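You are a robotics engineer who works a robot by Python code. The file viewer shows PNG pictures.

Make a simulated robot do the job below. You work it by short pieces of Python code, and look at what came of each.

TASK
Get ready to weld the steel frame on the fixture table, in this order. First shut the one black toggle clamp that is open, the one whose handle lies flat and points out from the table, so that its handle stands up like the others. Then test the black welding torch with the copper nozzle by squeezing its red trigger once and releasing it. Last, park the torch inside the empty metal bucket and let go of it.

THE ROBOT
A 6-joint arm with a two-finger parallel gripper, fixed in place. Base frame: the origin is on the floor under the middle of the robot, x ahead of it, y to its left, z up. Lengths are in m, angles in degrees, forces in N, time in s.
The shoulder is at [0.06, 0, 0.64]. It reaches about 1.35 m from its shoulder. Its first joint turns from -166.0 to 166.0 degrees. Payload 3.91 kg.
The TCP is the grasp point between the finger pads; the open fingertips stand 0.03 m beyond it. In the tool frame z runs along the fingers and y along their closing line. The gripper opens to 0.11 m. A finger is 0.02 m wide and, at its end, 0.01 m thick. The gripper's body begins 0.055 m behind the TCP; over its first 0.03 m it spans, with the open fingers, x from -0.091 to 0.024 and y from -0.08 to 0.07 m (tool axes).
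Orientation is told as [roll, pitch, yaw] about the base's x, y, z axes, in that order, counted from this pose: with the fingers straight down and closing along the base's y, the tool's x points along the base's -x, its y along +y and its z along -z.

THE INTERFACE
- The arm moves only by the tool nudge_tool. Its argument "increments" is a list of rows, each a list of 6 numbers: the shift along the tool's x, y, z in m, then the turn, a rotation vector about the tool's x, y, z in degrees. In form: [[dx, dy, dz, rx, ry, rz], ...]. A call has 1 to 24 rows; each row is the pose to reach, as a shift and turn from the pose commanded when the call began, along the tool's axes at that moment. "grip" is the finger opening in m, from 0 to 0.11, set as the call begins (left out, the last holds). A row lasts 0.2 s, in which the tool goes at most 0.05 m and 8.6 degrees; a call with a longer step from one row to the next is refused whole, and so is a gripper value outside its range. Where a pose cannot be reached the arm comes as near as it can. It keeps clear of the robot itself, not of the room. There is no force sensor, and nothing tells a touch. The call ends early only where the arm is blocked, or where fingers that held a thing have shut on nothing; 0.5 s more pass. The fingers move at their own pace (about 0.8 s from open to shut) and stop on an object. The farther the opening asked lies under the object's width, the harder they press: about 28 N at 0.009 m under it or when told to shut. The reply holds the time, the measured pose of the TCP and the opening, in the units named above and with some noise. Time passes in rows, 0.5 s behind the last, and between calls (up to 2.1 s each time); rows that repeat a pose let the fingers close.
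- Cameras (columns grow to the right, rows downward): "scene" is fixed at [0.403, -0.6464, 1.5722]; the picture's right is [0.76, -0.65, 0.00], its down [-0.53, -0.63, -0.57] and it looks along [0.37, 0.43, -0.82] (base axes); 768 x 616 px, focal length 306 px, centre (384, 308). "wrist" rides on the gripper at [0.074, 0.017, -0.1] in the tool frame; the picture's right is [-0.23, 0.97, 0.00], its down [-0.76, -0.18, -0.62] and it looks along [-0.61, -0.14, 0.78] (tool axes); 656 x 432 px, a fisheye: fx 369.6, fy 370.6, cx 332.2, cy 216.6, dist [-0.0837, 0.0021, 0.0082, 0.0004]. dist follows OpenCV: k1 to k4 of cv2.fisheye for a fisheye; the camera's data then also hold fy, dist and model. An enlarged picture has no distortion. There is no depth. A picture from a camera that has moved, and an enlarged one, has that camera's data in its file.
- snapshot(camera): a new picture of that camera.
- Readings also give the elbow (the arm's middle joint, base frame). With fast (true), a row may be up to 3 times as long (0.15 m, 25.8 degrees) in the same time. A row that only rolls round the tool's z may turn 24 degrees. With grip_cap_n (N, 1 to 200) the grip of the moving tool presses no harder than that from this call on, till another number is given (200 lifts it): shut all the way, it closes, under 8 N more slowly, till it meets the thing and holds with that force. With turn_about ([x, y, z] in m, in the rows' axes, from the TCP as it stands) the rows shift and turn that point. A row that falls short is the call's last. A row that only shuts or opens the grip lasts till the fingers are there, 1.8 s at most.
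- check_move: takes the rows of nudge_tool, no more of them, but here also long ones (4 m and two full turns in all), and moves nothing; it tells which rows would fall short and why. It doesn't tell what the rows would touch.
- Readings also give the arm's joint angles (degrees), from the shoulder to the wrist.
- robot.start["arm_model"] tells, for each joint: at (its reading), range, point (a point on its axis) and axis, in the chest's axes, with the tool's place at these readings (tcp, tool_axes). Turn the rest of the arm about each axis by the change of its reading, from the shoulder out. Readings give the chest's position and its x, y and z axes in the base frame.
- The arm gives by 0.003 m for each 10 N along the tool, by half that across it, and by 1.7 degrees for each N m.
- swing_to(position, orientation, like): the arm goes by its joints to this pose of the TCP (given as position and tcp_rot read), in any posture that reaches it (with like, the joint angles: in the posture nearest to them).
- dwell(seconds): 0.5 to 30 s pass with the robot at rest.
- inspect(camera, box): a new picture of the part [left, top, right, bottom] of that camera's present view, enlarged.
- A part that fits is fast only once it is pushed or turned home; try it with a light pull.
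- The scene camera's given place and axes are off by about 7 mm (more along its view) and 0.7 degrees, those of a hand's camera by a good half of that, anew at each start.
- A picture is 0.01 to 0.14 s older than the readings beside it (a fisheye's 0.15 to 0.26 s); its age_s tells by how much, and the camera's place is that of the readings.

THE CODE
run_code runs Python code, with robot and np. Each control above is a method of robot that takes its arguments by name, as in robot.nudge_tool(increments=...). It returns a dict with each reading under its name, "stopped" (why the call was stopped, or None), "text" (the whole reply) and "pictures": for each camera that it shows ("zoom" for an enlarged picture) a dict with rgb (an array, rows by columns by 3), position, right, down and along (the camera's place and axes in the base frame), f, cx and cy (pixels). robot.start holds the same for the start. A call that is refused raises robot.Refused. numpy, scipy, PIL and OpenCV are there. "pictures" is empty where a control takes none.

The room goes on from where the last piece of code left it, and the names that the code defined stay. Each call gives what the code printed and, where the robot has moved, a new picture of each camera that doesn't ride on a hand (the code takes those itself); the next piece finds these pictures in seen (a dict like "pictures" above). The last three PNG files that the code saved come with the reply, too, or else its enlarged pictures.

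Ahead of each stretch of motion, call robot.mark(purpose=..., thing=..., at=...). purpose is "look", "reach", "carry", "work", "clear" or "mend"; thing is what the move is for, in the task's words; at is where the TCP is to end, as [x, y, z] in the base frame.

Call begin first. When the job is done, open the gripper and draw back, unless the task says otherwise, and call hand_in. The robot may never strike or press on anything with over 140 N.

Request:
begin()

```text
The code runs in /workdir/runs/start0.
time_s: 0.0
position: [0.6133, -0.1222, 1.2082]
tcp_rot: [0.0, 0.1, 0.0]
gripper_width: 0.1101
joint angles: [12.6, 0.0, 0.0, 75.5, 0.0, 104.5, -12.6]
elbow: [0.1078, -0.0123, 1.2333]
chest position: [0.0621, -0.0003, 0.6388]
chest axes: [[1.0, 0.0004, -0.0029], [-0.0004, 1.0, 0.0004], [0.0029, -0.0004, 1.0]]
at 0 s; pictures: scene
```

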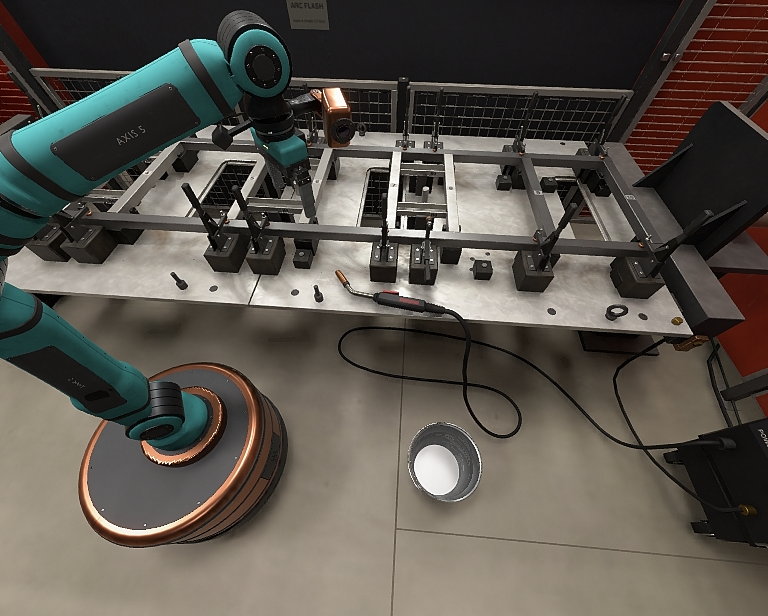

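```python
print(robot.start.keys())
for k,v in robot.start.items():
    if k!='pictures': print(k, v)
p=robot.start['pictures']['scene']
print({k:v for k,v in p.items() if k!='rgb'})
r=robot.inspect(camera='scene', box=[320,200,480,328])
z=r['pictures']['zoom']; print({k:v for k,v in z.items() if k!='rgb'}, z['rgb'].shape)
r=robot.inspect(camera='scene', box=[330,390,530,550])
w=robot.snapshot(camera='wrist')
from PIL import Image
Image.fromarray(w['pictures']['wrist']['rgb']).save('w0.png')
Image.fromarray(z['rgb']).save('z0.png')
Image.fromarray(r['pictures']['zoom']['rgb']).save('z1.png')
print({k:v for k,v in w['pictures']['wrist'].items() if k!='rgb'})
```

```text
dict_keys(['stopped', 'text', 'time_s', 'position', 'tcp_rot', 'gripper_width', 'joint angles', 'elbow', 'chest position', 'chest axes', 'pictures', 'arm_model'])
stopped None
text time_s: 0.0
position: [0.6133, -0.1222, 1.2082]
tcp_rot: [0.0, 0.1, 0.0]
gripper_width: 0.1101
joint angles: [12.6, 0.0, 0.0, 75.5, 0.0, 104.5, -12.6]
elbow: [0.1078, -0.0123, 1.2333]
chest position: [0.0621, -0.0003, 0.6388]
chest axes: [[1.0, 0.0004, -0.0029], [-0.0004, 1.0, 0.0004], [0.0029, -0.0004, 1.0]]
time_s 0.0
position [0.6133, -0.1222, 1.2082]
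tcp_rot [0.0, 0.1, 0.0]
gripper_width 0.1101
joint angles [12.6, 0.0, 0.0, 75.5, 0.0, 104.5, -12.6]
elbow [0.1078, -0.0123, 1.2333]
chest position [0.0621, -0.0003, 0.6388]
chest axes [[1.0, 0.0004, -0.0029], [-0.0004, 1.0, 0.0004], [0.0029, -0.0004, 1.0]]
arm_model {'at': [12.57, -0.03, 0.0, 75.47, -0.03, 104.46, -12.6], 'range': [[-164.0, 164.0], [-84.0, 118.0], [0.0, 0.0], [2.0, 147.0], [-164.0, 164.0], [-115.0, 115.0], [-172.0, 172.0]], 'point': [[-0.0014, 0.0002, -0.1493], [-0.0018, 0.0003, 0.0007], [-0.0025, 0.0004, 0.1785], [0.0412, -0.0095, 0.5937], [0.195, -0.0438, 0.6829], [0.5463, -0.1221, 0.7775], [0.5466, -0.1222, 0.7075]], 'axis': [[0.0029, -0.0004, -1.0], [0.2177, 0.976, 0.0002], [0.0, 0.0, 0.0], [0.2177, 0.976, 0.0002], [0.9439, -0.2106, 0.2543], [0.2178, 0.976, -0.0003], [0.0046, -0.0014, -1.0]], 'slides': [False, False, False, False, False, False, False], 'tcp': [0.5472, -0.1224, 0.5725], 'tool_axes': [[-1.0, -0.0003, -0.0046], [-0.0003, 1.0, -0.0014], [0.0046, -0.0014, -1.0]]}
{'position': array([ 0.403 , -0.6464,  1.5722]), 'right': array([ 0.7613, -0.6484,  0.    ]), 'down': array([-0.5324, -0.6251, -0.5709]), 'along': array([ 0.3702,  0.4346, -0.821 ]), 'f': 305.9, 'cx': 384.0, 'cy': 308.0, 'age_s': 0.027}
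{'position': array([ 0.403 , -0.6464,  1.5722]), 'right': array([ 0.7613, -0.6484,  0.    ]), 'down': array([-0.5324, -0.6251, -0.5709]), 'along': array([ 0.3702,  0.4346, -0.821 ]), 'f': 1468.4, 'cx': 307.2, 'cy': 519.2, 'age_s': 0.027} (616, 768, 3)
{'position': array([ 0.5396, -0.1064,  1.3082]), 'right': array([ 0.2269,  0.9739, -0.0019]), 'down': array([ 0.7623, -0.1764,  0.6227]), 'along': array([ 0.6062, -0.1429, -0.7824]), 'f': 369.6, 'cx': 332.2, 'cy': 216.6, 'fy': 370.6, 'dist': array([-0.0837,  0.0021,  0.0082,  0.0004]), 'model': 'fisheye', 'age_s': 0.188}
at 0 s; pictures: w0.png, z0.png, z1.png
```

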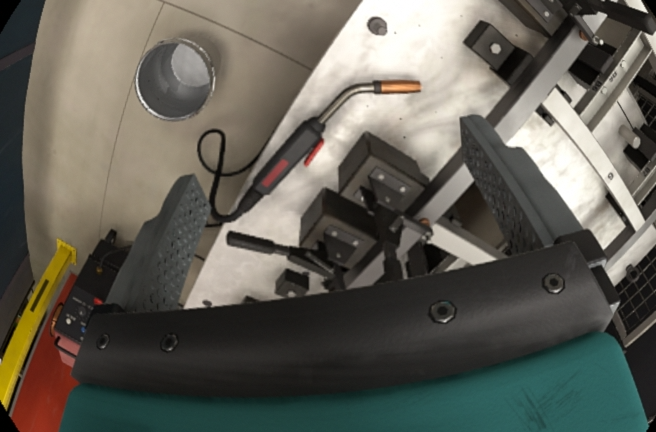

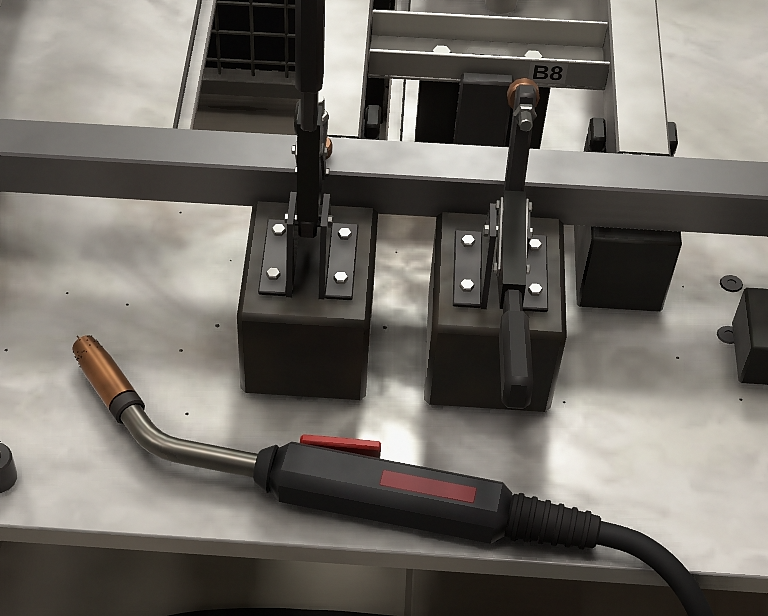

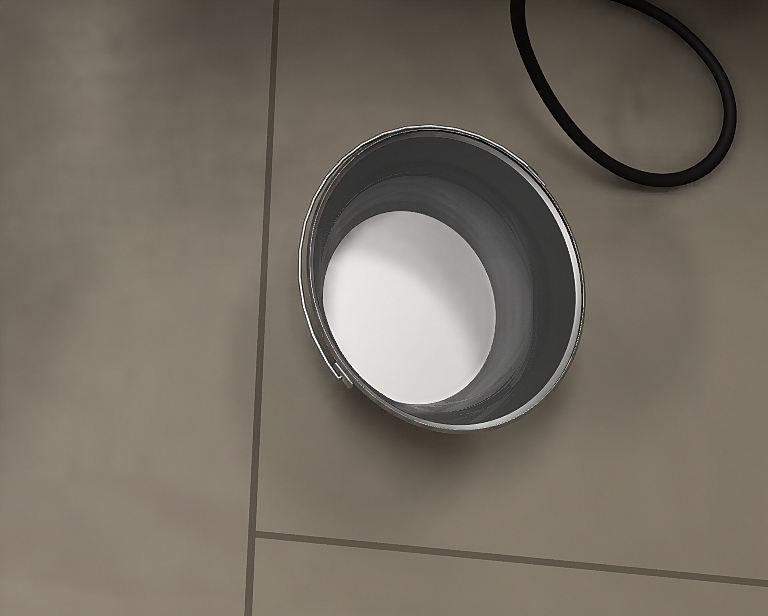

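```python
import cv2
from scipy.spatial.transform import Rotation as Rot
def ray(p,u,v):
    if p.get('model')=='fisheye':
        K=np.array([[p['f'],0,p['cx']],[0,p['fy'],p['cy']],[0,0,1]])
        x,y=cv2.fisheye.undistortPoints(np.array([[[u,v]]],float),K,np.array(p['dist'],float))[0,0]
    else:
        x=(u-p['cx'])/p['f']; y=(v-p['cy'])/p.get('fy',p['f'])
    d=x*np.array(p['right'])+y*np.array(p['down'])+np.array(p['along'])
    return np.array(p['position'],float), d/np.linalg.norm(d)
def proj(p,X):
    X=np.atleast_2d(X)-p['position']
    c=np.stack([X@p['right'],X@p['down'],X@p['along']],1)
    if p.get('model')=='fisheye':
        r=np.hypot(c[:,0],c[:,1]); th=np.arctan2(r,c[:,2]); k=p['dist']
        td=th*(1+k[0]*th**2+k[1]*th**4+k[2]*th**6+k[3]*th**8)
        return np.stack([p['cx']+p['f']*td*c[:,0]/r,p['cy']+p['fy']*td*c[:,1]/r],1)
    return np.stack([p['cx']+p['f']*c[:,0]/c[:,2],p['cy']+p.get('fy',p['f'])*c[:,1]/c[:,2]],1)
def tri(*obs):
    A=np.zeros((3,3));b=np.zeros(3);rs=[]
    for p,u,v in obs:
        o,d=ray(p,u,v);M=np.eye(3)-np.outer(d,d);A+=M;b+=M@o;rs.append((o,M))
    X=np.linalg.solve(A,b)
    return X,[float(np.linalg.norm(M@(X-o))) for o,M in rs]
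def onz(p,u,v,z):
    o,d=ray(p,u,v);return o+d*(z-o[2])/d[2]
def zoom(cam,box,name=None):
    z=robot.inspect(camera=cam,box=box)['pictures']['zoom']
    if name: Image.fromarray(z['rgb']).save(name)
    return z
np.set_printoptions(precision=4,suppress=True)
S0=robot.start['pictures']['scene']; Z0=z; ZB=r['pictures']['zoom']; W0=w['pictures']['wrist']
WA=zoom('wrist',[210,170,390,300],'a.png')
WB=zoom('wrist',[210,60,440,230],'b.png')
SC=zoom('scene',[360,195,488,298],'c.png')
for q in (WA,WB,SC): print({k:v for k,v in q.items() if k!='rgb'}, q['rgb'].shape)
```

```text
{'position': array([ 0.5396, -0.1064,  1.3082]), 'right': array([ 0.2269,  0.9739, -0.0019]), 'down': array([ 0.7623, -0.1764,  0.6227]), 'along': array([ 0.6062, -0.1429, -0.7824]), 'f': 1271.3, 'cx': 450.8, 'cy': 258.6, 'age_s': 0.188} (656, 656, 3)
{'position': array([ 0.5396, -0.1064,  1.3082]), 'right': array([ 0.2269,  0.9739, -0.0019]), 'down': array([ 0.7623, -0.1764,  0.6227]), 'along': array([ 0.6062, -0.1429, -0.7824]), 'f': 927.6, 'cx': 350.5, 'cy': 534.2, 'age_s': 0.188} (656, 656, 3)
{'position': array([ 0.403 , -0.6464,  1.5722]), 'right': array([ 0.7613, -0.6484,  0.    ]), 'down': array([-0.5324, -0.6251, -0.5709]), 'along': array([ 0.3702,  0.4346, -0.821 ]), 'f': 1829.6, 'cx': 144.8, 'cy': 675.8, 'age_s': 0.027} (616, 768, 3)
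at 0 s; pictures: a.png, b.png, c.png
```

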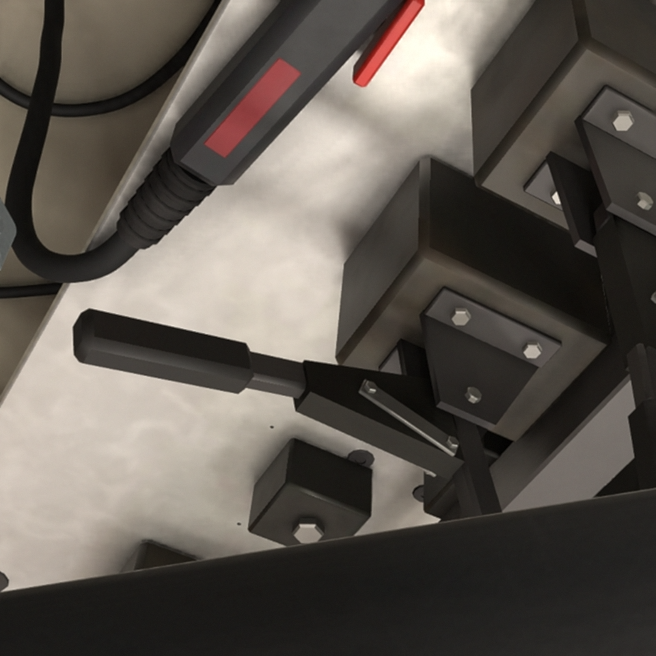

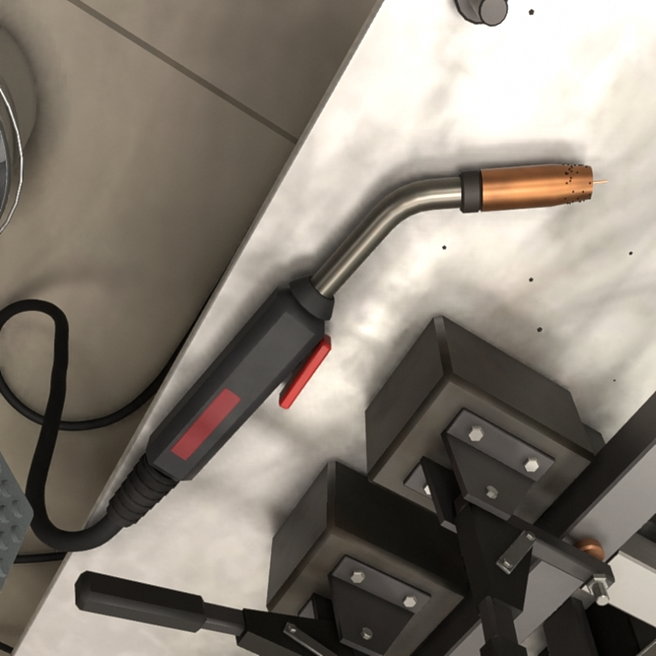

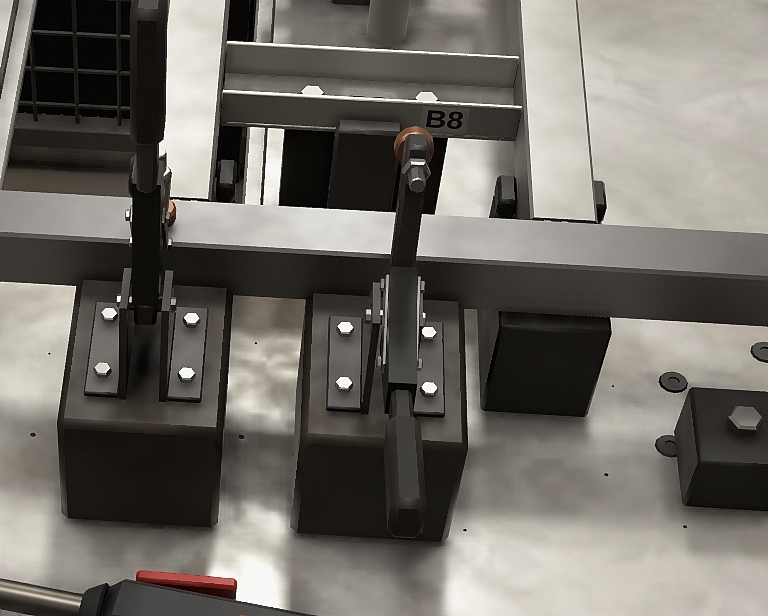

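```python
T={}
T['o_bolt_near']=tri((SC,344,383),(WA,461,316))
T['o_bolt_far']=tri((SC,345,328),(WA,532,350))
T['c_bolt_near']=tri((SC,102,369),(WB,476,433))
T['c_bolt_far']=tri((SC,109,314),(WB,531,465))
T['o_pivot_l']=tri((SC,368,316),(WA,473,396))
T['c_pivot_l']=tri((SC,119,301),(WB,491,492))
T['tip']=tri((SC,405,525),(WA,78,336))
T['gripstart']=tri((SC,402,422),(WA,248,368))
T['nozzle']=tri((Z0,82,342),(WB,592,183))
T['lab1']=tri((Z0,382,470),(WB,239,398))
T['lab2']=tri((Z0,476,488),(WB,184,460))
T['lab3']=tri((Z0,474,502),(WB,171,452))
T['lab4']=tri((Z0,380,485),(WB,227,390))
T['trigF']=tri((Z0,301,437),(WB,328,339))
T['trigB']=tri((Z0,380,444),(WB,284,407))
T['spot1']=tri((Z0,187,413),(WB,444,247))
T['spot2']=tri((Z0,181,350),(WB,531,280))
T['spot3']=tri((Z0,217,325),(WB,539,329))
T['spot4']=tri((Z0,127,304),(WB,631,253))
for k,v in T.items(): print(k,v[0],np.round(v[1],4))
SD=zoom('scene',[340,150,468,253],'a.png')
SE=zoom('scene',[500,170,640,300],'b.png')
SF=zoom('scene',[170,170,310,285],'c.png')
```

```text
o_bolt_near [ 0.9282 -0.1922  0.856 ] [0.0026 0.0026]
o_bolt_far [ 0.9567 -0.1634  0.8567] [0.0027 0.0027]
c_bolt_near [ 0.8348 -0.102   0.8589] [0.0022 0.0022]
c_bolt_far [ 0.8631 -0.0738  0.8604] [0.0024 0.0024]
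o_pivot_l [ 0.9431 -0.1902  0.8946] [0.0022 0.0022]
c_pivot_l [ 0.8492 -0.0998  0.8976] [0.0023 0.0023]
tip [ 0.8302 -0.3242  0.9392] [0. 0.]
gripstart [ 0.8798 -0.2723  0.9241] [0.0038 0.0038]
nozzle [ 0.7302 -0.0171  0.7954] [0.0009 0.0009]
lab1 [ 0.8107 -0.2417  0.8036] [0.0012 0.0012]
lab2 [ 0.848  -0.2913  0.8021] [0.0013 0.0013]
lab3 [ 0.8404 -0.2978  0.801 ] [0.0009 0.0009]
lab4 [ 0.8042 -0.248   0.8005] [0.0003 0.0003]
trigF [ 0.7921 -0.1799  0.7916] [0.0031 0.0031]
trigB [ 0.8301 -0.2187  0.792 ] [0.0015 0.0015]
spot1 [ 0.7563 -0.1011  0.7739] [0.0013 0.0013]
spot2 [ 0.7879 -0.0533  0.7752] [0.0013 0.0013]
spot3 [ 0.8215 -0.0519  0.7758] [0.0019 0.0019]
spot4 [0.7834 0.0055 0.7781] [0.0016 0.0016]
at 0 s; pictures: a.png, b.png, c.png
```

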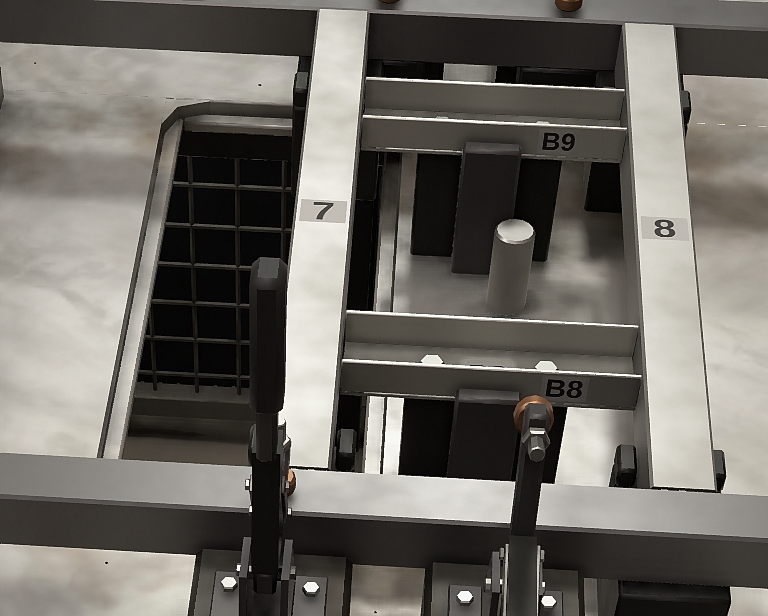

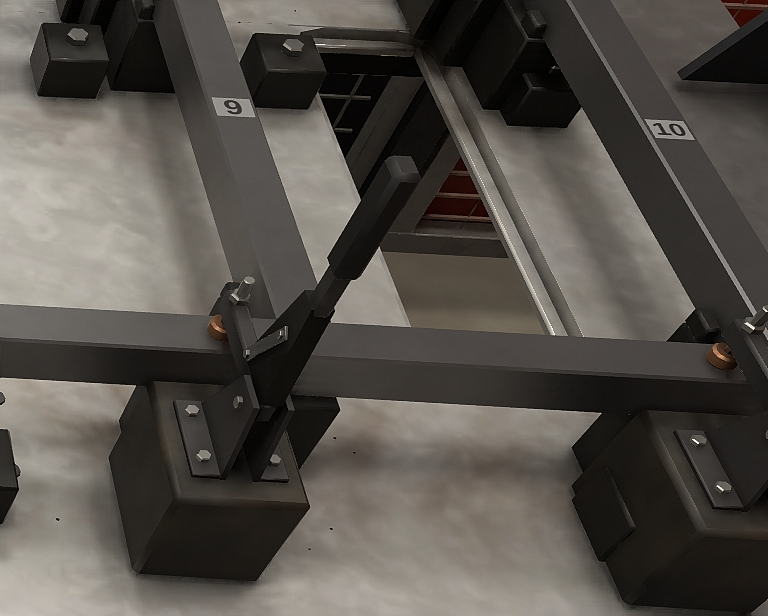

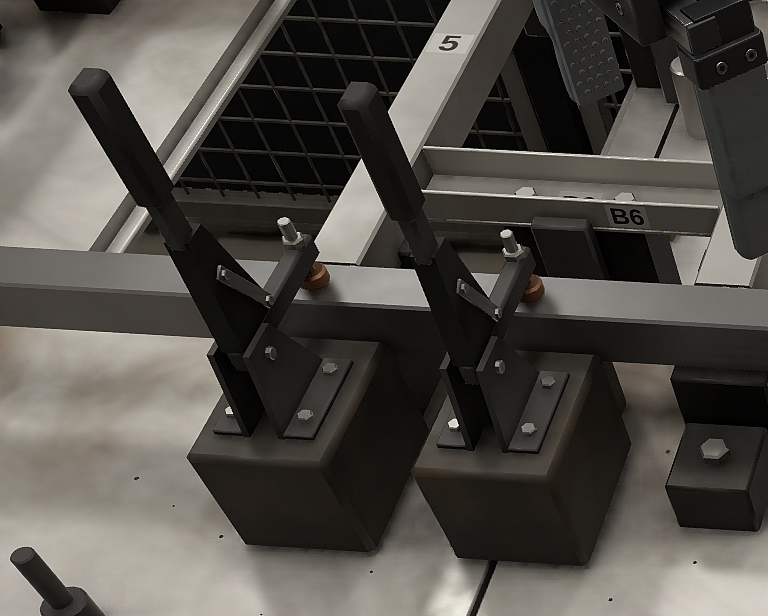

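```python
def onplane(p,u,v,P,n):
    o,d=ray(p,u,v);return o+d*((P-o)@n)/(d@n)
# table direction from the long rail/edge
a=onz(Z0,0,527,0.775);b=onz(Z0,767,577,0.775);print(a,b,np.degrees(np.arctan2(*(b-a)[1::-1])))
a=onz(WB,383,0,0.775);b=onz(WB,12,655,0.775);print(a,b,np.degrees(np.arctan2(*(b-a)[1::-1])))
ang=np.radians(45.6)
U=np.array([np.cos(ang),np.sin(ang),0]);V=np.array([np.sin(ang),-np.cos(ang),0]);Zu=np.array([0,0,1.])
bl=onz(SC,344,383,0.856);br=onz(SC,429,388,0.856);print('bolt spacing',(br-bl)@V,(br-bl)@U)
hw=(br-bl)@V/2
C0=T['o_bolt_near'][0]+V*hw
def loc(X,C): d=X-C; return np.array([d@U,d@V,d[2]])
print('open; origin',C0)
# use per-camera origins
Cw=onz(WA,461,316,0.856)+V*hw
for n,(u,v) in dict(tip=(76,336),gs=(248,368),neck=(302,380)).items():
    print(n,loc(onplane(WA,u,v,Cw,V),Cw))
print('pivot',loc(T['o_pivot_l'][0],C0),'tip',loc(T['tip'][0],C0),'gs',loc(T['gripstart'][0],C0))
for n,(u,v) in dict(piv=(473,396)).items():
    print(n,loc(onplane(WA,u,v,Cw-0.016*V,V),Cw))
for n,(u,v) in dict(l1=(369,387),l2=(452,443)).items():
    print(n,loc(onplane(WA,u,v,Cw-0.013*V,V),Cw))
for P,bolt,sg,pts in ((SF,(305,414),-1,dict(piv=(271,353),tip=(88,78),gs=(153,200),neck=(183,243),l1=(222,274),l2=(269,301))),(SE,(204,455),1,dict(piv=(238,402),tip=(402,165),gs=(343,270),neck=(322,310),l1=(282,333),l2=(247,353)))):
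    C=onz(P,*bolt,0.857)+sg*hw*V
    for n,(u,v) in pts.items():
        off={'piv':0.016,'l1':.013,'l2':.013}.get(n,0)
        print(n,loc(onplane(P,u,v,C-sg*off*V,V),C))
    print()
```

```text
[ 0.6043 -0.0979  0.775 ] [ 0.9584 -0.4508  0.775 ] -44.90235767047233
[ 0.6214 -0.1098  0.775 ] [ 1.0135 -0.5031  0.775 ] -45.09542336673972
bolt spacing 0.0454227538305495 -0.0005182164771754285
open; origin [ 0.9444 -0.2081  0.856 ]
tip [-0.1615  0.      0.0859]
gs [-0.0909  0.      0.065 ]
neck [-0.0662  0.      0.0589]
pivot [ 0.0119 -0.0134  0.0386] tip [-0.1629 -0.0003  0.0833] gs [-0.0911 -0.0012  0.0681]
piv [ 0.0103 -0.016   0.0421]
l1 [-0.0405 -0.013   0.0609]
l2 [ 0.001 -0.013  0.073]
piv [0.0093 0.016  0.0405]
tip [ 0.0133 -0.      0.22  ]
gs [0.0083 0.     0.1495]
neck [ 0.0113 -0.      0.1185]
l1 [0.0106 0.013  0.0982]
l2 [0.0348 0.013  0.0582]

piv [ 0.0078 -0.016   0.0419]
tip [0.0122 0.     0.2194]
gs [ 0.0086 -0.      0.15  ]
neck [0.0057 0.     0.1221]
l1 [ 0.0092 -0.013   0.0999]
l2 [ 0.0324 -0.013   0.0614]
at 0 s; pictures: none, as the robot has not moved
```

```python
SG=zoom('scene',[190,60,400,230],'a.png')
WC=zoom('wrist',[120,25,230,135],'b.png')
SH=zoom('scene',[300,260,768,616],'c.png')
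print(proj(SG,[[0.6133,-0.1222,1.2082],[0.6133,-0.1222,1.2632],[0.6133,-0.1222,1.3482],[0.6133,-0.1222,1.4152],[0.5396,-0.1064,1.3082],[0.6133+.091,-0.1222-.08,1.2632],[0.6133+.091,-0.1222+.07,1.2632],[0.6133+.091,-0.1222,1.2632],[0.6133,-0.1222-.055,1.1782],[0.6133,-0.1222+.055,1.1782]]))
```

```text
[[376.8187 473.4861]
 [350.2047 376.9428]
 [299.4176 192.7104]
 [247.8897   5.7904]
 [162.9734 325.4401]
 [590.0673 379.0306]
 [429.3178 266.6469]
 [499.9363 316.0179]
 [442.5297 568.3327]
 [340.7862 475.793 ]]
at 0 s; pictures: a.png, b.png, c.png
```

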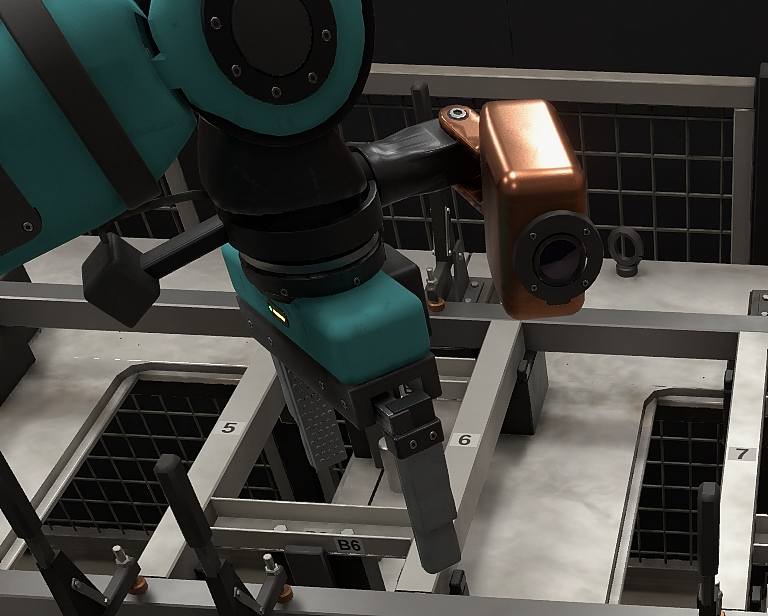

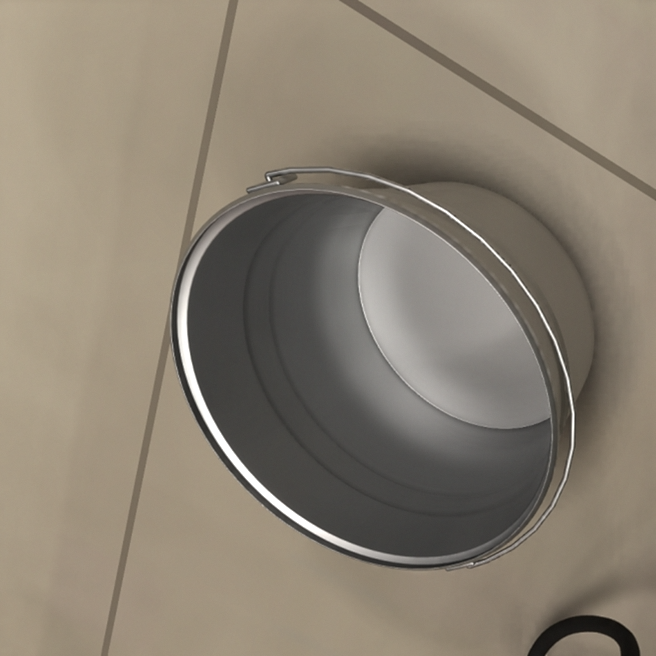

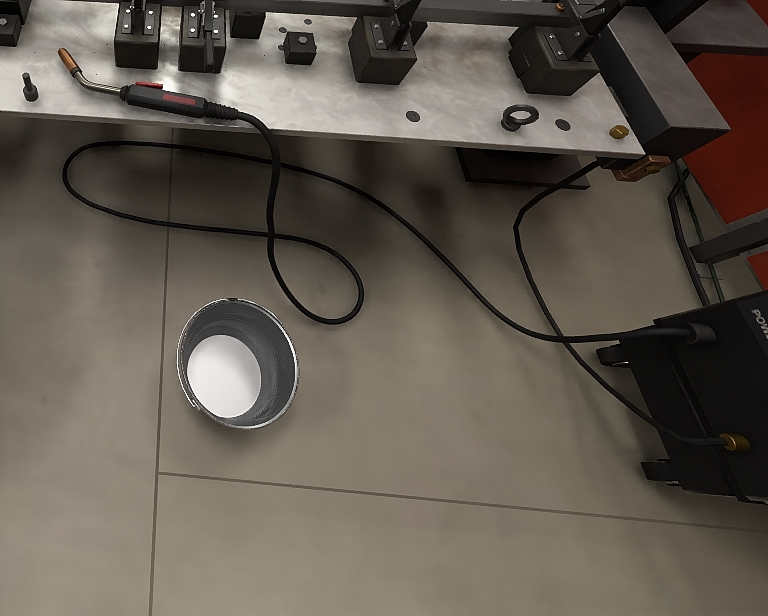

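```python
from scipy.optimize import least_squares
rimS=[(430,128),(500,148),(555,205),(583,290),(565,375),(520,419),(460,432),(400,417),(345,370),(310,285),(320,200),(365,148)]
rimW=[(300,187),(225,207),(185,255),(171,320),(195,410),(260,500),(350,557),(430,568),(510,535),(553,460),(548,370),(500,280),(420,213)]
def fitc(obs,x0,zfix=None):
    def f(x):
        z=x[3] if zfix is None else zfix
        return [np.linalg.norm(onz(p,u,v,z)[:2]-x[:2])-x[2] for p,pts in obs for u,v in pts]
    s=least_squares(f,x0);return s.x,np.abs(s.fun).max()
print(fitc([(ZB,rimS),(WC,rimW)],[0.65,-0.65,0.14,0.28]))
botS=[(400,211),(460,235),(495,310),(475,375),(420,404),(355,375),(323,300),(345,237)]
botW=[(384,208),(358,275),(380,355),(440,412),(500,429),(549,419)]
print(fitc([(ZB,botS),(WC,botW)],[0.65,-0.65,0.1,0.0]))
print(fitc([(ZB,botS)],[0.65,-0.65,0.1],0.01),fitc([(WC,botW)],[0.65,-0.65,0.1],0.01))
P0=np.array([0.6133,-0.1222,1.2082])
for y in (-0.1222,-0.15,-0.17):
  print(y,[onplane(SG,u,v,np.array([0,y,0]),np.array([0,1.,0]))-P0 for u,v in [(457,113),(485,103),(550,101),(580,170),(505,185),(510,315),(580,310),(120,280),(85,275),(128,326)]])
```

```text
(array([ 0.7034, -0.6551,  0.135 ,  0.2917]), np.float64(0.0030118076063423704))
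(array([ 0.7017, -0.6534,  0.0983,  0.0636]), np.float64(0.0015372231860093927))
(array([ 0.711 , -0.6535,  0.1015]), np.float64(0.0007986091582885962)) (array([ 0.7102, -0.6778,  0.1021]), np.float64(0.0010006220605500993))
-0.1222 [array([0.0848, 0.    , 0.1507]), array([0.1003, 0.    , 0.1512]), array([0.1366, 0.    , 0.1437]), array([0.1507, 0.    , 0.1099]), array([0.1051, 0.    , 0.1151]), array([0.0973, 0.    , 0.0535]), array([0.1427, 0.    , 0.041 ]), array([-0.0872,  0.    ,  0.1302]), array([-0.0996,  0.    ,  0.1361]), array([-0.0917,  0.    ,  0.1123])]
-0.15 [array([ 0.0691, -0.0278,  0.1621]), array([ 0.0839, -0.0278,  0.1624]), array([ 0.1182, -0.0278,  0.1553]), array([ 0.1316, -0.0278,  0.1233]), array([ 0.0884, -0.0278,  0.1283]), array([ 0.081 , -0.0278,  0.07  ]), array([ 0.124 , -0.0278,  0.0582]), array([-0.0937, -0.0278,  0.1426]), array([-0.1054, -0.0278,  0.1482]), array([-0.098 , -0.0278,  0.1257])]
-0.17 [array([ 0.0579, -0.0478,  0.1702]), array([ 0.072 , -0.0478,  0.1706]), array([ 0.1049, -0.0478,  0.1637]), array([ 0.1178, -0.0478,  0.133 ]), array([ 0.0763, -0.0478,  0.1378]), array([ 0.0692, -0.0478,  0.0818]), array([ 0.1105, -0.0478,  0.0705]), array([-0.0984, -0.0478,  0.1515]), array([-0.1097, -0.0478,  0.1569]), array([-0.1025, -0.0478,  0.1353])]
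at 0 s; pictures: none, as the robot has not moved
```

```python
from scipy.spatial.transform import Slerp
from scipy.interpolate import CubicSpline, PchipInterpolator
R0=np.diag([-1.,1,-1])
def Rrpy(r): return Rot.from_euler('xyz',r,degrees=True).as_matrix()@R0
def rpyR(R): return Rot.from_matrix(R@R0).as_euler('xyz',degrees=True)
def rot(ax,deg): return Rot.from_rotvec(np.array(ax,float)/np.linalg.norm(ax)*np.radians(deg)).as_matrix()
AM=robot.start['arm_model']; CH=np.array(robot.start['chest position']); CA=np.array(robot.start['chest axes']).T
def fk(q):
    R=np.eye(3);t=np.zeros(3);pts=[]
    for i in range(7):
        p=np.array(AM['point'][i]);pts.append(CH+CA@(R@p+t))
        if i==2: continue
        Ri=rot(AM['axis'][i],q[i]-AM['at'][i]); t=t+R@(p-Ri@p); R=R@Ri
    return CH+CA@(R@np.array(AM['tcp'])+t), CA@R@np.array(AM['tool_axes']).T, pts
print(fk(AM['at'])[:2])
idx=[0,1,3,4,5,6]
def ik(P,R,q0):
    def full(x):
        q=np.zeros(7);q[idx]=x;return q
    def f(x):
        p,r,_=fk(full(x));return np.r_[p-P,0.3*Rot.from_matrix(r@R.T).as_rotvec()]
    s=least_squares(f,np.array(q0,float)[idx]);return full(s.x),np.abs(s.fun).max()
cmd=dict(P=np.array(robot.start['position']),R=Rrpy([0,0,0]))
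def rows_of(poses):
    return [list(map(float,np.r_[cmd['R'].T@(P-cmd['P']),Rot.from_matrix(cmd['R'].T@R).as_rotvec(degrees=True)])) for P,R in poses]
def timed(fn,vs=0.04,va=7.5,nmin=2,ramp=2.0):
    s=np.linspace(0,1,401);ps=[fn(x) for x in s]
    c=[0]+[max(np.linalg.norm(b[0]-a[0])/vs,np.degrees(Rot.from_matrix(a[1].T@b[1]).magnitude())/va,1e-9) for a,b in zip(ps,ps[1:])]
    c=np.cumsum(c);n=max(nmin,int(np.ceil(c[-1]+ramp)))
    t=np.linspace(0,n,1001);rr=min(ramp,n/2);v=np.minimum(1,np.minimum(t,n-t)/rr);d=np.cumsum(v);d=d/d[-1]
    return [fn(np.interp(np.interp(k,t,d)*c[-1],c,s)) for k in range(1,n+1)]
def bez(Ps,Ra,Rb,r0=0,r1=1):
    sl=Slerp([0,1],Rot.from_matrix([Ra,Rb]))
    def fn(s):
        q=[np.array(p,float) for p in Ps]
        while len(q)>1: q=[a+(b-a)*s for a,b in zip(q,q[1:])]
        return q[0],sl(np.clip((s-r0)/(r1-r0),0,1)).as_matrix()
    return fn
last=robot.start
def go(poses,**kw):
    global last
    last=robot.nudge_tool(increments=rows_of(poses),**kw)
    cmd['P'],cmd['R']=np.array(poses[-1][0]),poses[-1][1]
    print('rows',len(poses),'stopped',last['stopped'],'t',last['time_s'],'pos',last['position'],'err',np.array(last['position'])-cmd['P'],'rot',last['tcp_rot'],'rerr',Rot.from_matrix(Rrpy(last['tcp_rot'])@cmd['R'].T).as_rotvec(degrees=True),'w',last['gripper_width'],'q',last['joint angles'])
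    if last['stopped']: print(last['text'])
    return last
ang=np.radians(45.0)
U=np.array([np.cos(ang),np.sin(ang),0]);V=np.array([np.sin(ang),-np.cos(ang),0])
PIV=C0+0.010*U+0.041*Zu
def hpose(a,r=0.148,t0=55):
    d=-U*np.cos(np.radians(a))+Zu*np.sin(np.radians(a))
    return PIV+r*d, rot(V,t0-(a-14.3))@Rrpy([0,0,45])
q=AM['at']
for a in (14.3,30,50,70,90):
    P,R=hpose(a);q,e=ik(P,R,q);print(a,P,R[:,2],np.round(q),e)
# floor lines
for p,pts in ((ZB,[(276,0),(248,615),(255,534),(767,583)]),(WC,[(345,0),(655,195),(233,0),(105,655)])):
    print([ (round(onz(p,u,v,0)@U,4),round(onz(p,u,v,0)@V,4)) for u,v in pts])
```

```text
(array([ 0.611 , -0.1227,  1.2097]), array([[-1.    , -0.0007,  0.0017],
       [-0.0007,  1.    , -0.001 ],
       [-0.0017, -0.001 , -1.    ]]))
14.3 [ 0.8501 -0.3024  0.9335] [ 0.5792  0.5792 -0.5736] [ 32.  21.   0.  87.  58.  69. -98.] 2.362925410892558e-10
30 [ 0.8609 -0.2917  0.971 ] [ 0.4479  0.4479 -0.7738] [ 28.  21.   0.  78.  40.  72. -83.] 5.325940577449728e-08
50 [ 0.8842 -0.2683  1.0103] [ 0.2337  0.2337 -0.9438] [ 22.  25.   0.  65.  18.  83. -68.] 5.329070518200751e-13
70 [ 0.9157 -0.2368  1.036 ] [-0.0086 -0.0086 -0.9999] [ 15.  32.   0.  50.  -1.  99. -60.] 3.7303480344085704e-07
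90 [ 0.9515 -0.201   1.045 ] [-0.2499 -0.2499 -0.9354] [  9.  44.   0.  30. -19. 118. -61.] 4.108148266013245e-10
[(np.float64(0.4009), np.float64(0.7908)), (np.float64(-0.2654), np.float64(0.7924)), (np.float64(-0.1958), np.float64(0.7958)), (np.float64(-0.1946), np.float64(1.3416))]
[(np.float64(-0.1387), np.float64(0.8089)), (np.float64(0.1248), np.float64(0.8074)), (np.float64(-0.2154), np.float64(0.8566)), (np.float64(-0.2154), np.float64(1.5311))]
at 0 s; pictures: none, as the robot has not moved
```

```python
def hpose(a,r=0.148):
    d=-U*np.cos(np.radians(a))+Zu*np.sin(np.radians(a))
    return PIV+r*d, rot(V,90-a)@Rrpy([0,0,-45])
Pg,Rg=hpose(14.3); Pp,_=hpose(14.3,0.235)
path=timed(bez([cmd['P'],Pp-0.07*Rg[:,2]+0.03*Zu,Pp],cmd['R'],Rg,0,0.92))
q=AM['at']
for P,R in path+[hpose(a) for a in (14.3,30,50,70,92)]:
    q,e=ik(P,R,q);print(loc(P,C0),np.round(q),round(e,5))
c=robot.check_move(increments=rows_of(path));print(c['text'])
```

```text
[-0.1764 -0.287   0.3467] [ 14.   0.   0.  76.   1. 104. -13.] 0.0
[-0.1851 -0.2635  0.3302] [ 17.   1.   0.  77.   5. 101. -13.] 0.0
[-0.1963 -0.2324  0.3081] [ 21.   3.   0.  78.  10.  99. -14.] 0.0
[-0.2069 -0.2014  0.2856] [ 24.   4.   0.  79.  15.  96. -15.] 0.0
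[-0.2168 -0.1705  0.2627] [ 28.   6.   0.  79.  20.  94. -16.] 0.0
[-0.2258 -0.1396  0.2392] [ 31.   8.   0.  80.  26.  92. -17.] 0.0
[-0.2335 -0.1095  0.2156] [ 34.  11.   0.  81.  33.  90. -18.] 0.0
[-0.2391 -0.0828  0.1937] [ 36.  13.   0.  82.  39.  89. -18.] 0.0
[-0.2423 -0.0598  0.1738] [ 38.  15.   0.  83.  46.  87. -18.] 0.0
[-0.2433 -0.0406  0.156 ] [ 39.  17.   0.  84.  53.  86. -19.] 0.0
[-0.242  -0.0251  0.1401] [ 40.  18.   0.  86.  59.  84. -19.] 0.0
[-0.2384 -0.0133  0.1262] [ 41.  19.   0.  88.  66.  83. -20.] 0.0
[-0.2325 -0.0052  0.1144] [ 41.  20.   0.  90.  73.  82. -20.] 0.0
[-0.2252 -0.0011  0.1053] [ 41.  20.   0.  92.  78.  81. -21.] 0.0
[-0.2177  0.      0.099 ] [ 40.  21.   0.  92.  78.  80. -22.] 0.0
[-0.1334 -0.      0.0776] [ 34.  22.   0.  92.  81.  75. -22.] 0.0
[-0.1182  0.      0.115 ] [32. 21.  0. 85. 63. 71. -8.] 0.0
[-0.0851 -0.      0.1544] [26. 22.  0. 73. 39. 74. 11.] 0.0
[-0.0406 -0.      0.1801] [20. 27.  0. 59. 18. 85. 25.] 0.0
[0.0152 0.     0.1889] [ 12.  37.   0.  40.  -2. 104.  33.] 0.0
every row is in reach
at 0 s; pictures: scene
```

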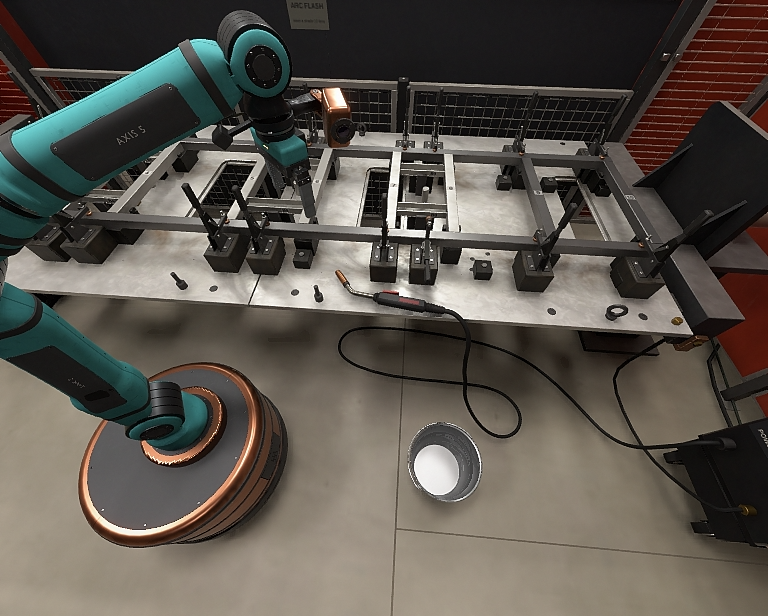

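```python
robot.mark(purpose='reach',thing='handle of the open black toggle clamp',at=list(map(float,Pg)))
go(path,grip=0.06)
W1=robot.snapshot(camera='wrist')['pictures']['wrist'];Image.fromarray(W1['rgb']).save('a.png')
W1z=zoom('wrist',[220,30,500,290],'b.png')
S1z=zoom('scene',[350,200,550,400],'c.png')
print(proj(W1z,[PIV+0.178*(hpose(14.3,1)[0]-PIV),T['o_pivot_l'][0],T['o_bolt_near'][0]]))
```

```text
rows 15 stopped None t 4.1 pos [0.7913, -0.3627, 0.9546] err [ 0.0008 -0.0007 -0.0004] rot [75.5, -0.1, -45.2] rerr [-0.212   0.0711 -0.2002] w 0.06 q [40.5, 20.3, 0.0, 92.7, 78.4, 80.2, -21.6]
[[256.7204 303.8469]
 [244.1204  92.4822]
 [147.1428  94.179 ]]
at 4 s; pictures: scene, a.png, b.png, c.png
```

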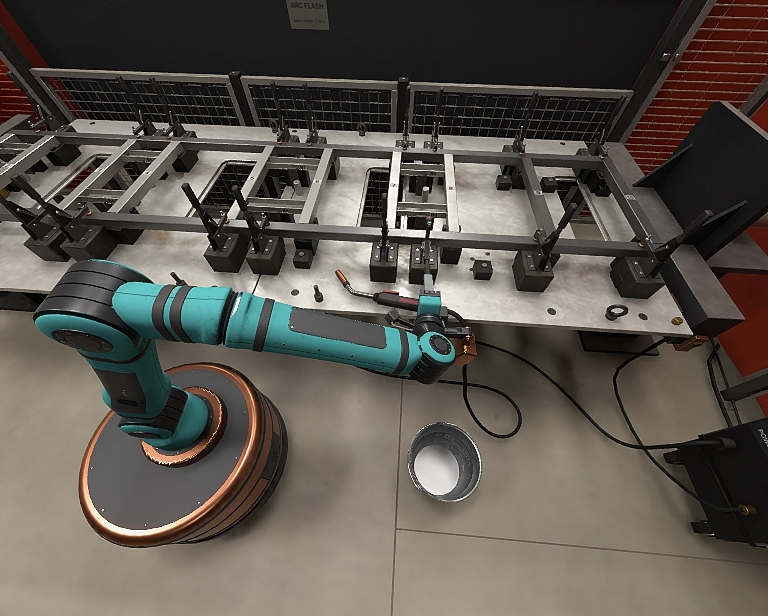

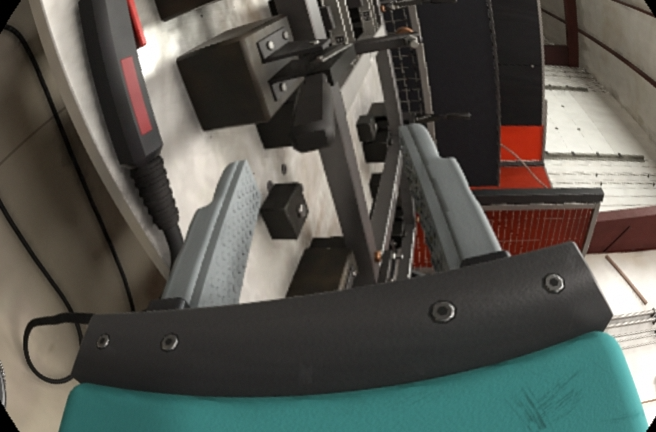

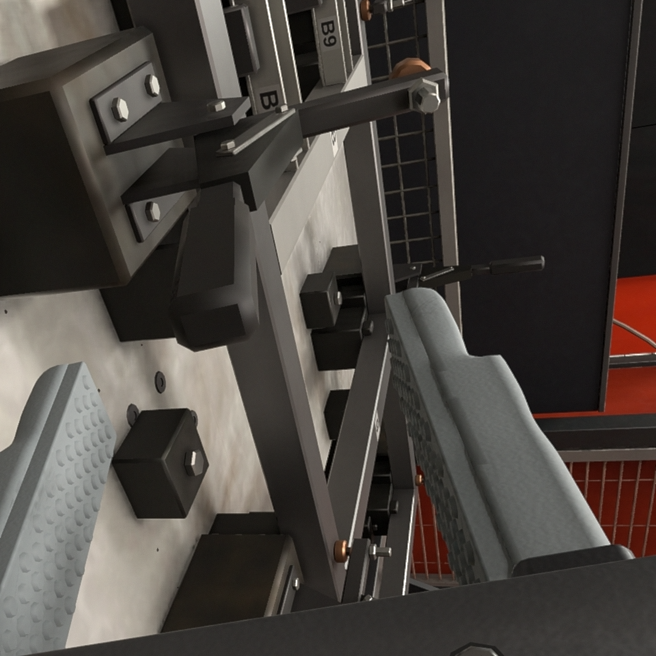

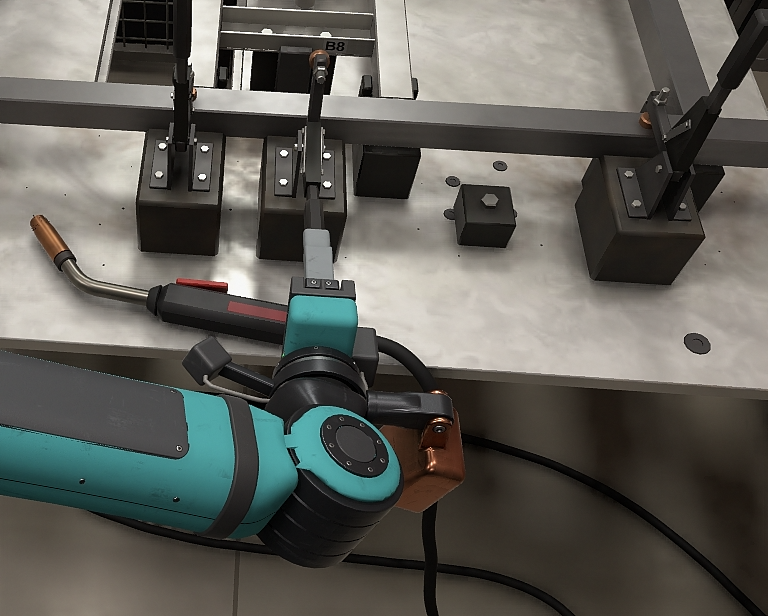

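```python
W1t=zoom('wrist',[50,0,260,210],'a.png')
W1b=zoom('wrist',[220,120,420,310],'b.png')
S1y=zoom('scene',[400,220,528,323],'c.png')
pose1=(cmd['P'].copy(),cmd['R'].copy()); meas1=last
print({k:v for k,v in W1.items() if k!='rgb'})
print(robot.snapshot(camera='wrist')['text'])
```

```text
{'position': array([ 0.6726, -0.3773,  0.9958]), 'right': array([0.3329, 0.0096, 0.9429]), 'down': array([ 0.0787, -0.9968, -0.0177]), 'along': array([ 0.9397,  0.0802, -0.3325]), 'f': 369.6, 'cx': 332.2, 'cy': 216.6, 'fy': 370.6, 'dist': array([-0.0837,  0.0021,  0.0082,  0.0004]), 'model': 'fisheye', 'age_s': 0.195}
taken
at 4 s; pictures: a.png, b.png, c.png
```

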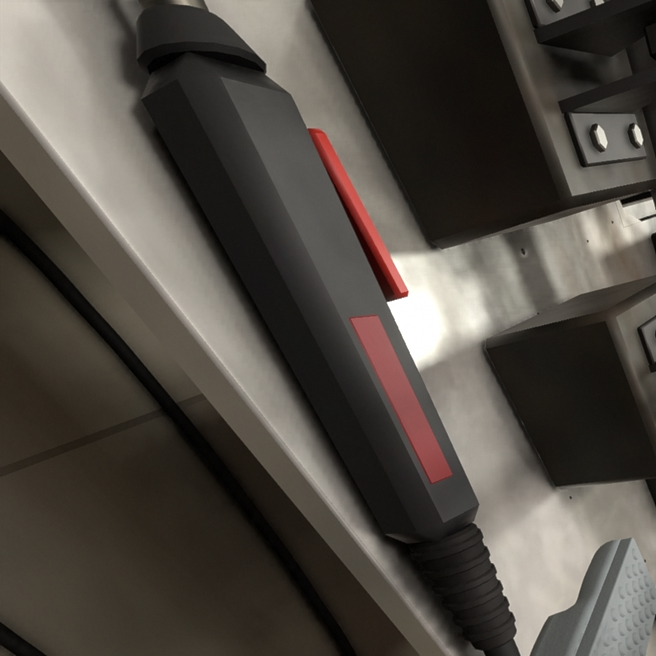

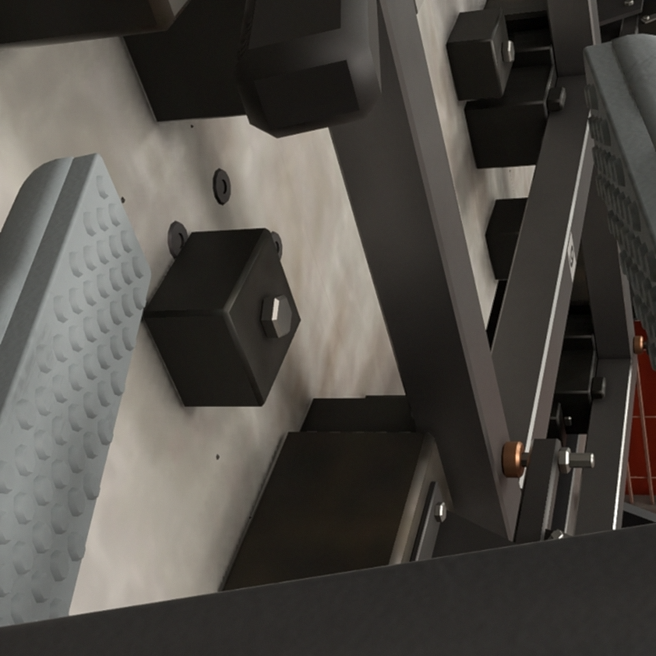

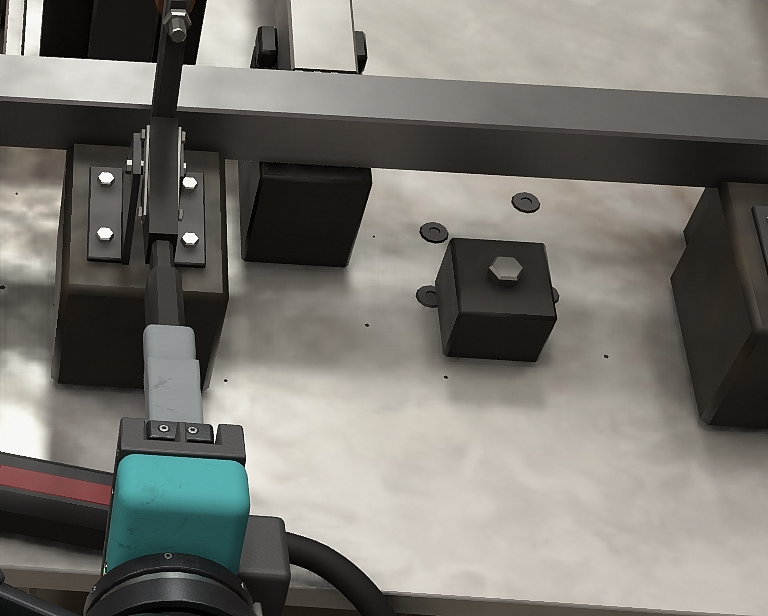

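```python
OBS={
'o_bn':[(SC,344,383),(WA,461,317),(W1z,123,108)],
'o_bf':[(SC,345,327),(WA,532,351),(W1z,155,85)],
'o_rn':[(SC,429,388),(W1z,155,210)],
'c_rn':[(SC,187,373),(W1t,602,136)],
'c_rf':[(SC,192,318),(W1t,639,134)],
'c_bn':[(SC,102,368),(WB,476,434)],
'c_bf':[(SC,109,313),(WB,531,466)],
'lab1':[(Z0,382,470),(WA,300,74),(W1t,378,316)],
'lab2':[(Z0,476,488),(WA,224,157),(W1t,452,475)],
'lab3':[(Z0,474,502),(WA,205,145),(W1t,431,483)],
'lab4':[(Z0,380,485),(WA,281,59),(W1t,349,317)],
'sb':[(S1y,505,268),(WA,308,534),(W1b,282,315)],
'sA':[(S1y,226,380),(WA,272,427),(W1t,571,497)],
'sB':[(S1y,445,377),(WA,239,524)],
'sC':[(S1y,606,356),(W1b,217,457)],
'sD':[(S1y,367,325),(W1b,122,200)],
'wash':[(S1y,433,231),(W1b,223,186)],
'sE':[(SC,241,437),(W1t,523,251)],
's1':[(Z0,187,413),(WB,444,247)],
's2':[(Z0,181,350),(WB,531,280)],
's3':[(Z0,217,325),(WB,539,329)],
's4':[(Z0,127,304),(WB,631,253)],
'piv':[(SC,366,316),(WA,473,395),(W1z,217,103)],
'tip':[(SC,405,527),(WA,76,336),(W1b,303,95)],
}
TAB=['sA','sB','sC','sD','sE','s1','s2','s3','s4']
def key(p): return tuple(np.round(p['position'],4))
SK=key(S0)
def adj(p,d):
    A=np.stack([p['right'],p['down'],p['along']],1)
    q=dict(p);q['position']=p['position']+A@d[:3]*1e-3
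    B=A@Rot.from_rotvec(np.radians(d[3:6])).as_matrix()
    q['right'],q['down'],q['along']=B.T;return q
def tool_pt(m,x): return np.array(m['position'])+Rrpy(m['tcp_rot'])@np.array(x)
KNOWN=[(W1b,99,153,tool_pt(meas1,[.01,-.03,.03]),.0015),(W1b,151,275,tool_pt(meas1,[-.01,-.03,.03]),.0015),(W1b,586,47,tool_pt(meas1,[.01,.03,.03]),.0015),(S1y,168,326,tool_pt(meas1,[0,.038,.03]),.002),(SG,443,572,tool_pt(robot.start,[0,-.06,.03]),.003)]
def BA():
    names=list(OBS);views=sorted({key(p) for o in OBS.values() for p,_,_ in o}-{SK})
    def cam(p,x):
        k=key(p)
        if k==SK: return adj(p,x[:6])
        if k in views: i=views.index(k);return adj(p,x[6:12]+x[13+6*i:19+6*i])
        return adj(p,x[6:12])
    n0=13+6*len(views)
    def f(x):
        r=list(x[:6]/[5,5,9,.5,.5,.5])+list(x[6:12]/[3,3,5,.3,.3,.3])
        for i in range(len(views)): r+=list(x[13+6*i:19+6*i]/[.6,.6,.6,.12,.12,.12])
        for j,n in enumerate(names):
            X=x[n0+3*j:n0+3*j+3]
            for p,u,v in OBS[n]: r+=list((proj(cam(p,x),X)[0]-[u,v])/(5 if n in('tip',) else 1.5))
            if n in TAB: r.append((X[2]-x[12])/0.0005)
        for p,u,v,X,s in KNOWN:
            o,d=ray(cam(p,x),u,v);r+=list(np.cross(d,X-o)/s)
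        zb=cam(ZB,x);wc=cam(WC,x)
        for (a,b),ws in ((((276,0),(248,615)),((345,0),(655,195))),(((255,534),(767,583)),((233,0),(105,655)))):
            A=onz(zb,*a,0);B=onz(zb,*b,0);d=(B-A)/np.linalg.norm(B-A)
            for w_ in ws: r.append(np.cross(d,onz(wc,*w_,0)-A)[2]/0.003)
        return np.array(r)
    x0=np.r_[np.zeros(12),0.77,np.zeros(6*len(views)),np.concatenate([tri(*OBS[n])[0] for n in names])]
    s=least_squares(f,x0,x_scale='jac',loss='soft_l1',f_scale=2)
    print('cost',s.cost,'n',len(s.fun),'max',np.abs(s.fun).max(),'scene',s.x[:6],'wrist',s.x[6:12],'table',s.x[12],'views',s.x[13:n0])
    return (lambda p:cam(p,s.x)),{n:s.x[n0+3*j:n0+3*j+3] for j,n in enumerate(names)},s.x[12]
CAL,PT,ZT=BA()
for n,X in PT.items(): print(n,X,loc(X,C0))
print(fitc([(CAL(ZB),rimS),(CAL(WC),rimW)],[0.65,-0.65,0.14,0.28]))
print(fitc([(CAL(ZB),botS),(CAL(WC),botW)],[0.65,-0.65,0.1,0.0]))
```

```text
cost 441.7691661416482 n 168 max 91.55747474775255 scene [ 4.5449  1.9963 -4.5027 -0.2158 -0.1233 -0.2626] wrist [ 1.0856  0.0457 -0.2331  0.1698  0.5195  0.0715] table 0.7567825200873568 views [-0.0519  0.4545  0.0699 -0.0109  0.015   0.0415  0.0949 -0.4523 -0.0732
  0.0375  0.0489 -0.0298]
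o_bn [ 0.9377 -0.1882  0.8429] [ 0.0093 -0.0188 -0.013 ]
o_bf [ 0.9672 -0.1586  0.8434] [ 0.0511 -0.0189 -0.0125]
o_rn [ 0.9702 -0.2213  0.8438] [ 0.0088  0.0276 -0.0121]
c_rn [ 0.8767 -0.1281  0.8436] [ 0.0087 -0.1044 -0.0124]
c_rf [ 0.9062 -0.0984  0.8442] [ 0.0506 -0.1046 -0.0118]
c_bn [ 0.8432 -0.0956  0.8438] [ 0.008  -0.1511 -0.0121]
c_bf [ 0.8722 -0.0665  0.8453] [ 0.0491 -0.1512 -0.0106]
lab1 [ 0.8208 -0.2389  0.7847] [-0.1092 -0.0656 -0.0712]
lab2 [ 0.8578 -0.2896  0.7845] [-0.1188 -0.0036 -0.0714]
lab3 [ 0.849  -0.2963  0.7836] [-0.1298 -0.0051 -0.0724]
lab4 [ 0.8113 -0.2454  0.7834] [-0.1205 -0.0677 -0.0725]
sb [ 1.1259 -0.3273  0.7999] [ 0.044   0.2127 -0.0561]
sA [ 0.9741 -0.2637  0.7572] [-0.0183  0.0604 -0.0987]
sB [ 1.0743 -0.3456  0.7574] [-0.0054  0.1891 -0.0986]
sC [ 1.1561 -0.391   0.7565] [ 0.0204  0.279  -0.0994]
sD [ 1.0671 -0.2862  0.7566] [ 0.0315  0.142  -0.0994]
wash [ 1.1563 -0.2617  0.7562] [ 0.1119  0.1877 -0.0998]
sE [ 0.9232 -0.1273  0.7567] [ 0.0421 -0.0721 -0.0993]
s1 [ 0.762  -0.0947  0.7566] [-0.0488 -0.2092 -0.0993]
s2 [ 0.7949 -0.045   0.7567] [ 0.0097 -0.2211 -0.0993]
s3 [ 0.8297 -0.0432  0.7567] [ 0.0355 -0.1977 -0.0993]
s4 [0.7914 0.017  0.7567] [ 0.0509 -0.2674 -0.0992]
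piv [ 0.9511 -0.186   0.8831] [ 0.0204 -0.0109  0.0271]
tip [ 0.8365 -0.3242  0.9291] [-0.1584  0.0058  0.0732]
(array([ 0.712 , -0.6645,  0.1397,  0.2488]), np.float64(0.002799766213057525))
(array([ 0.7111, -0.6636,  0.1021,  0.0057]), np.float64(0.0012940269170857444))
at 4 s; pictures: none, as the robot has not moved
```

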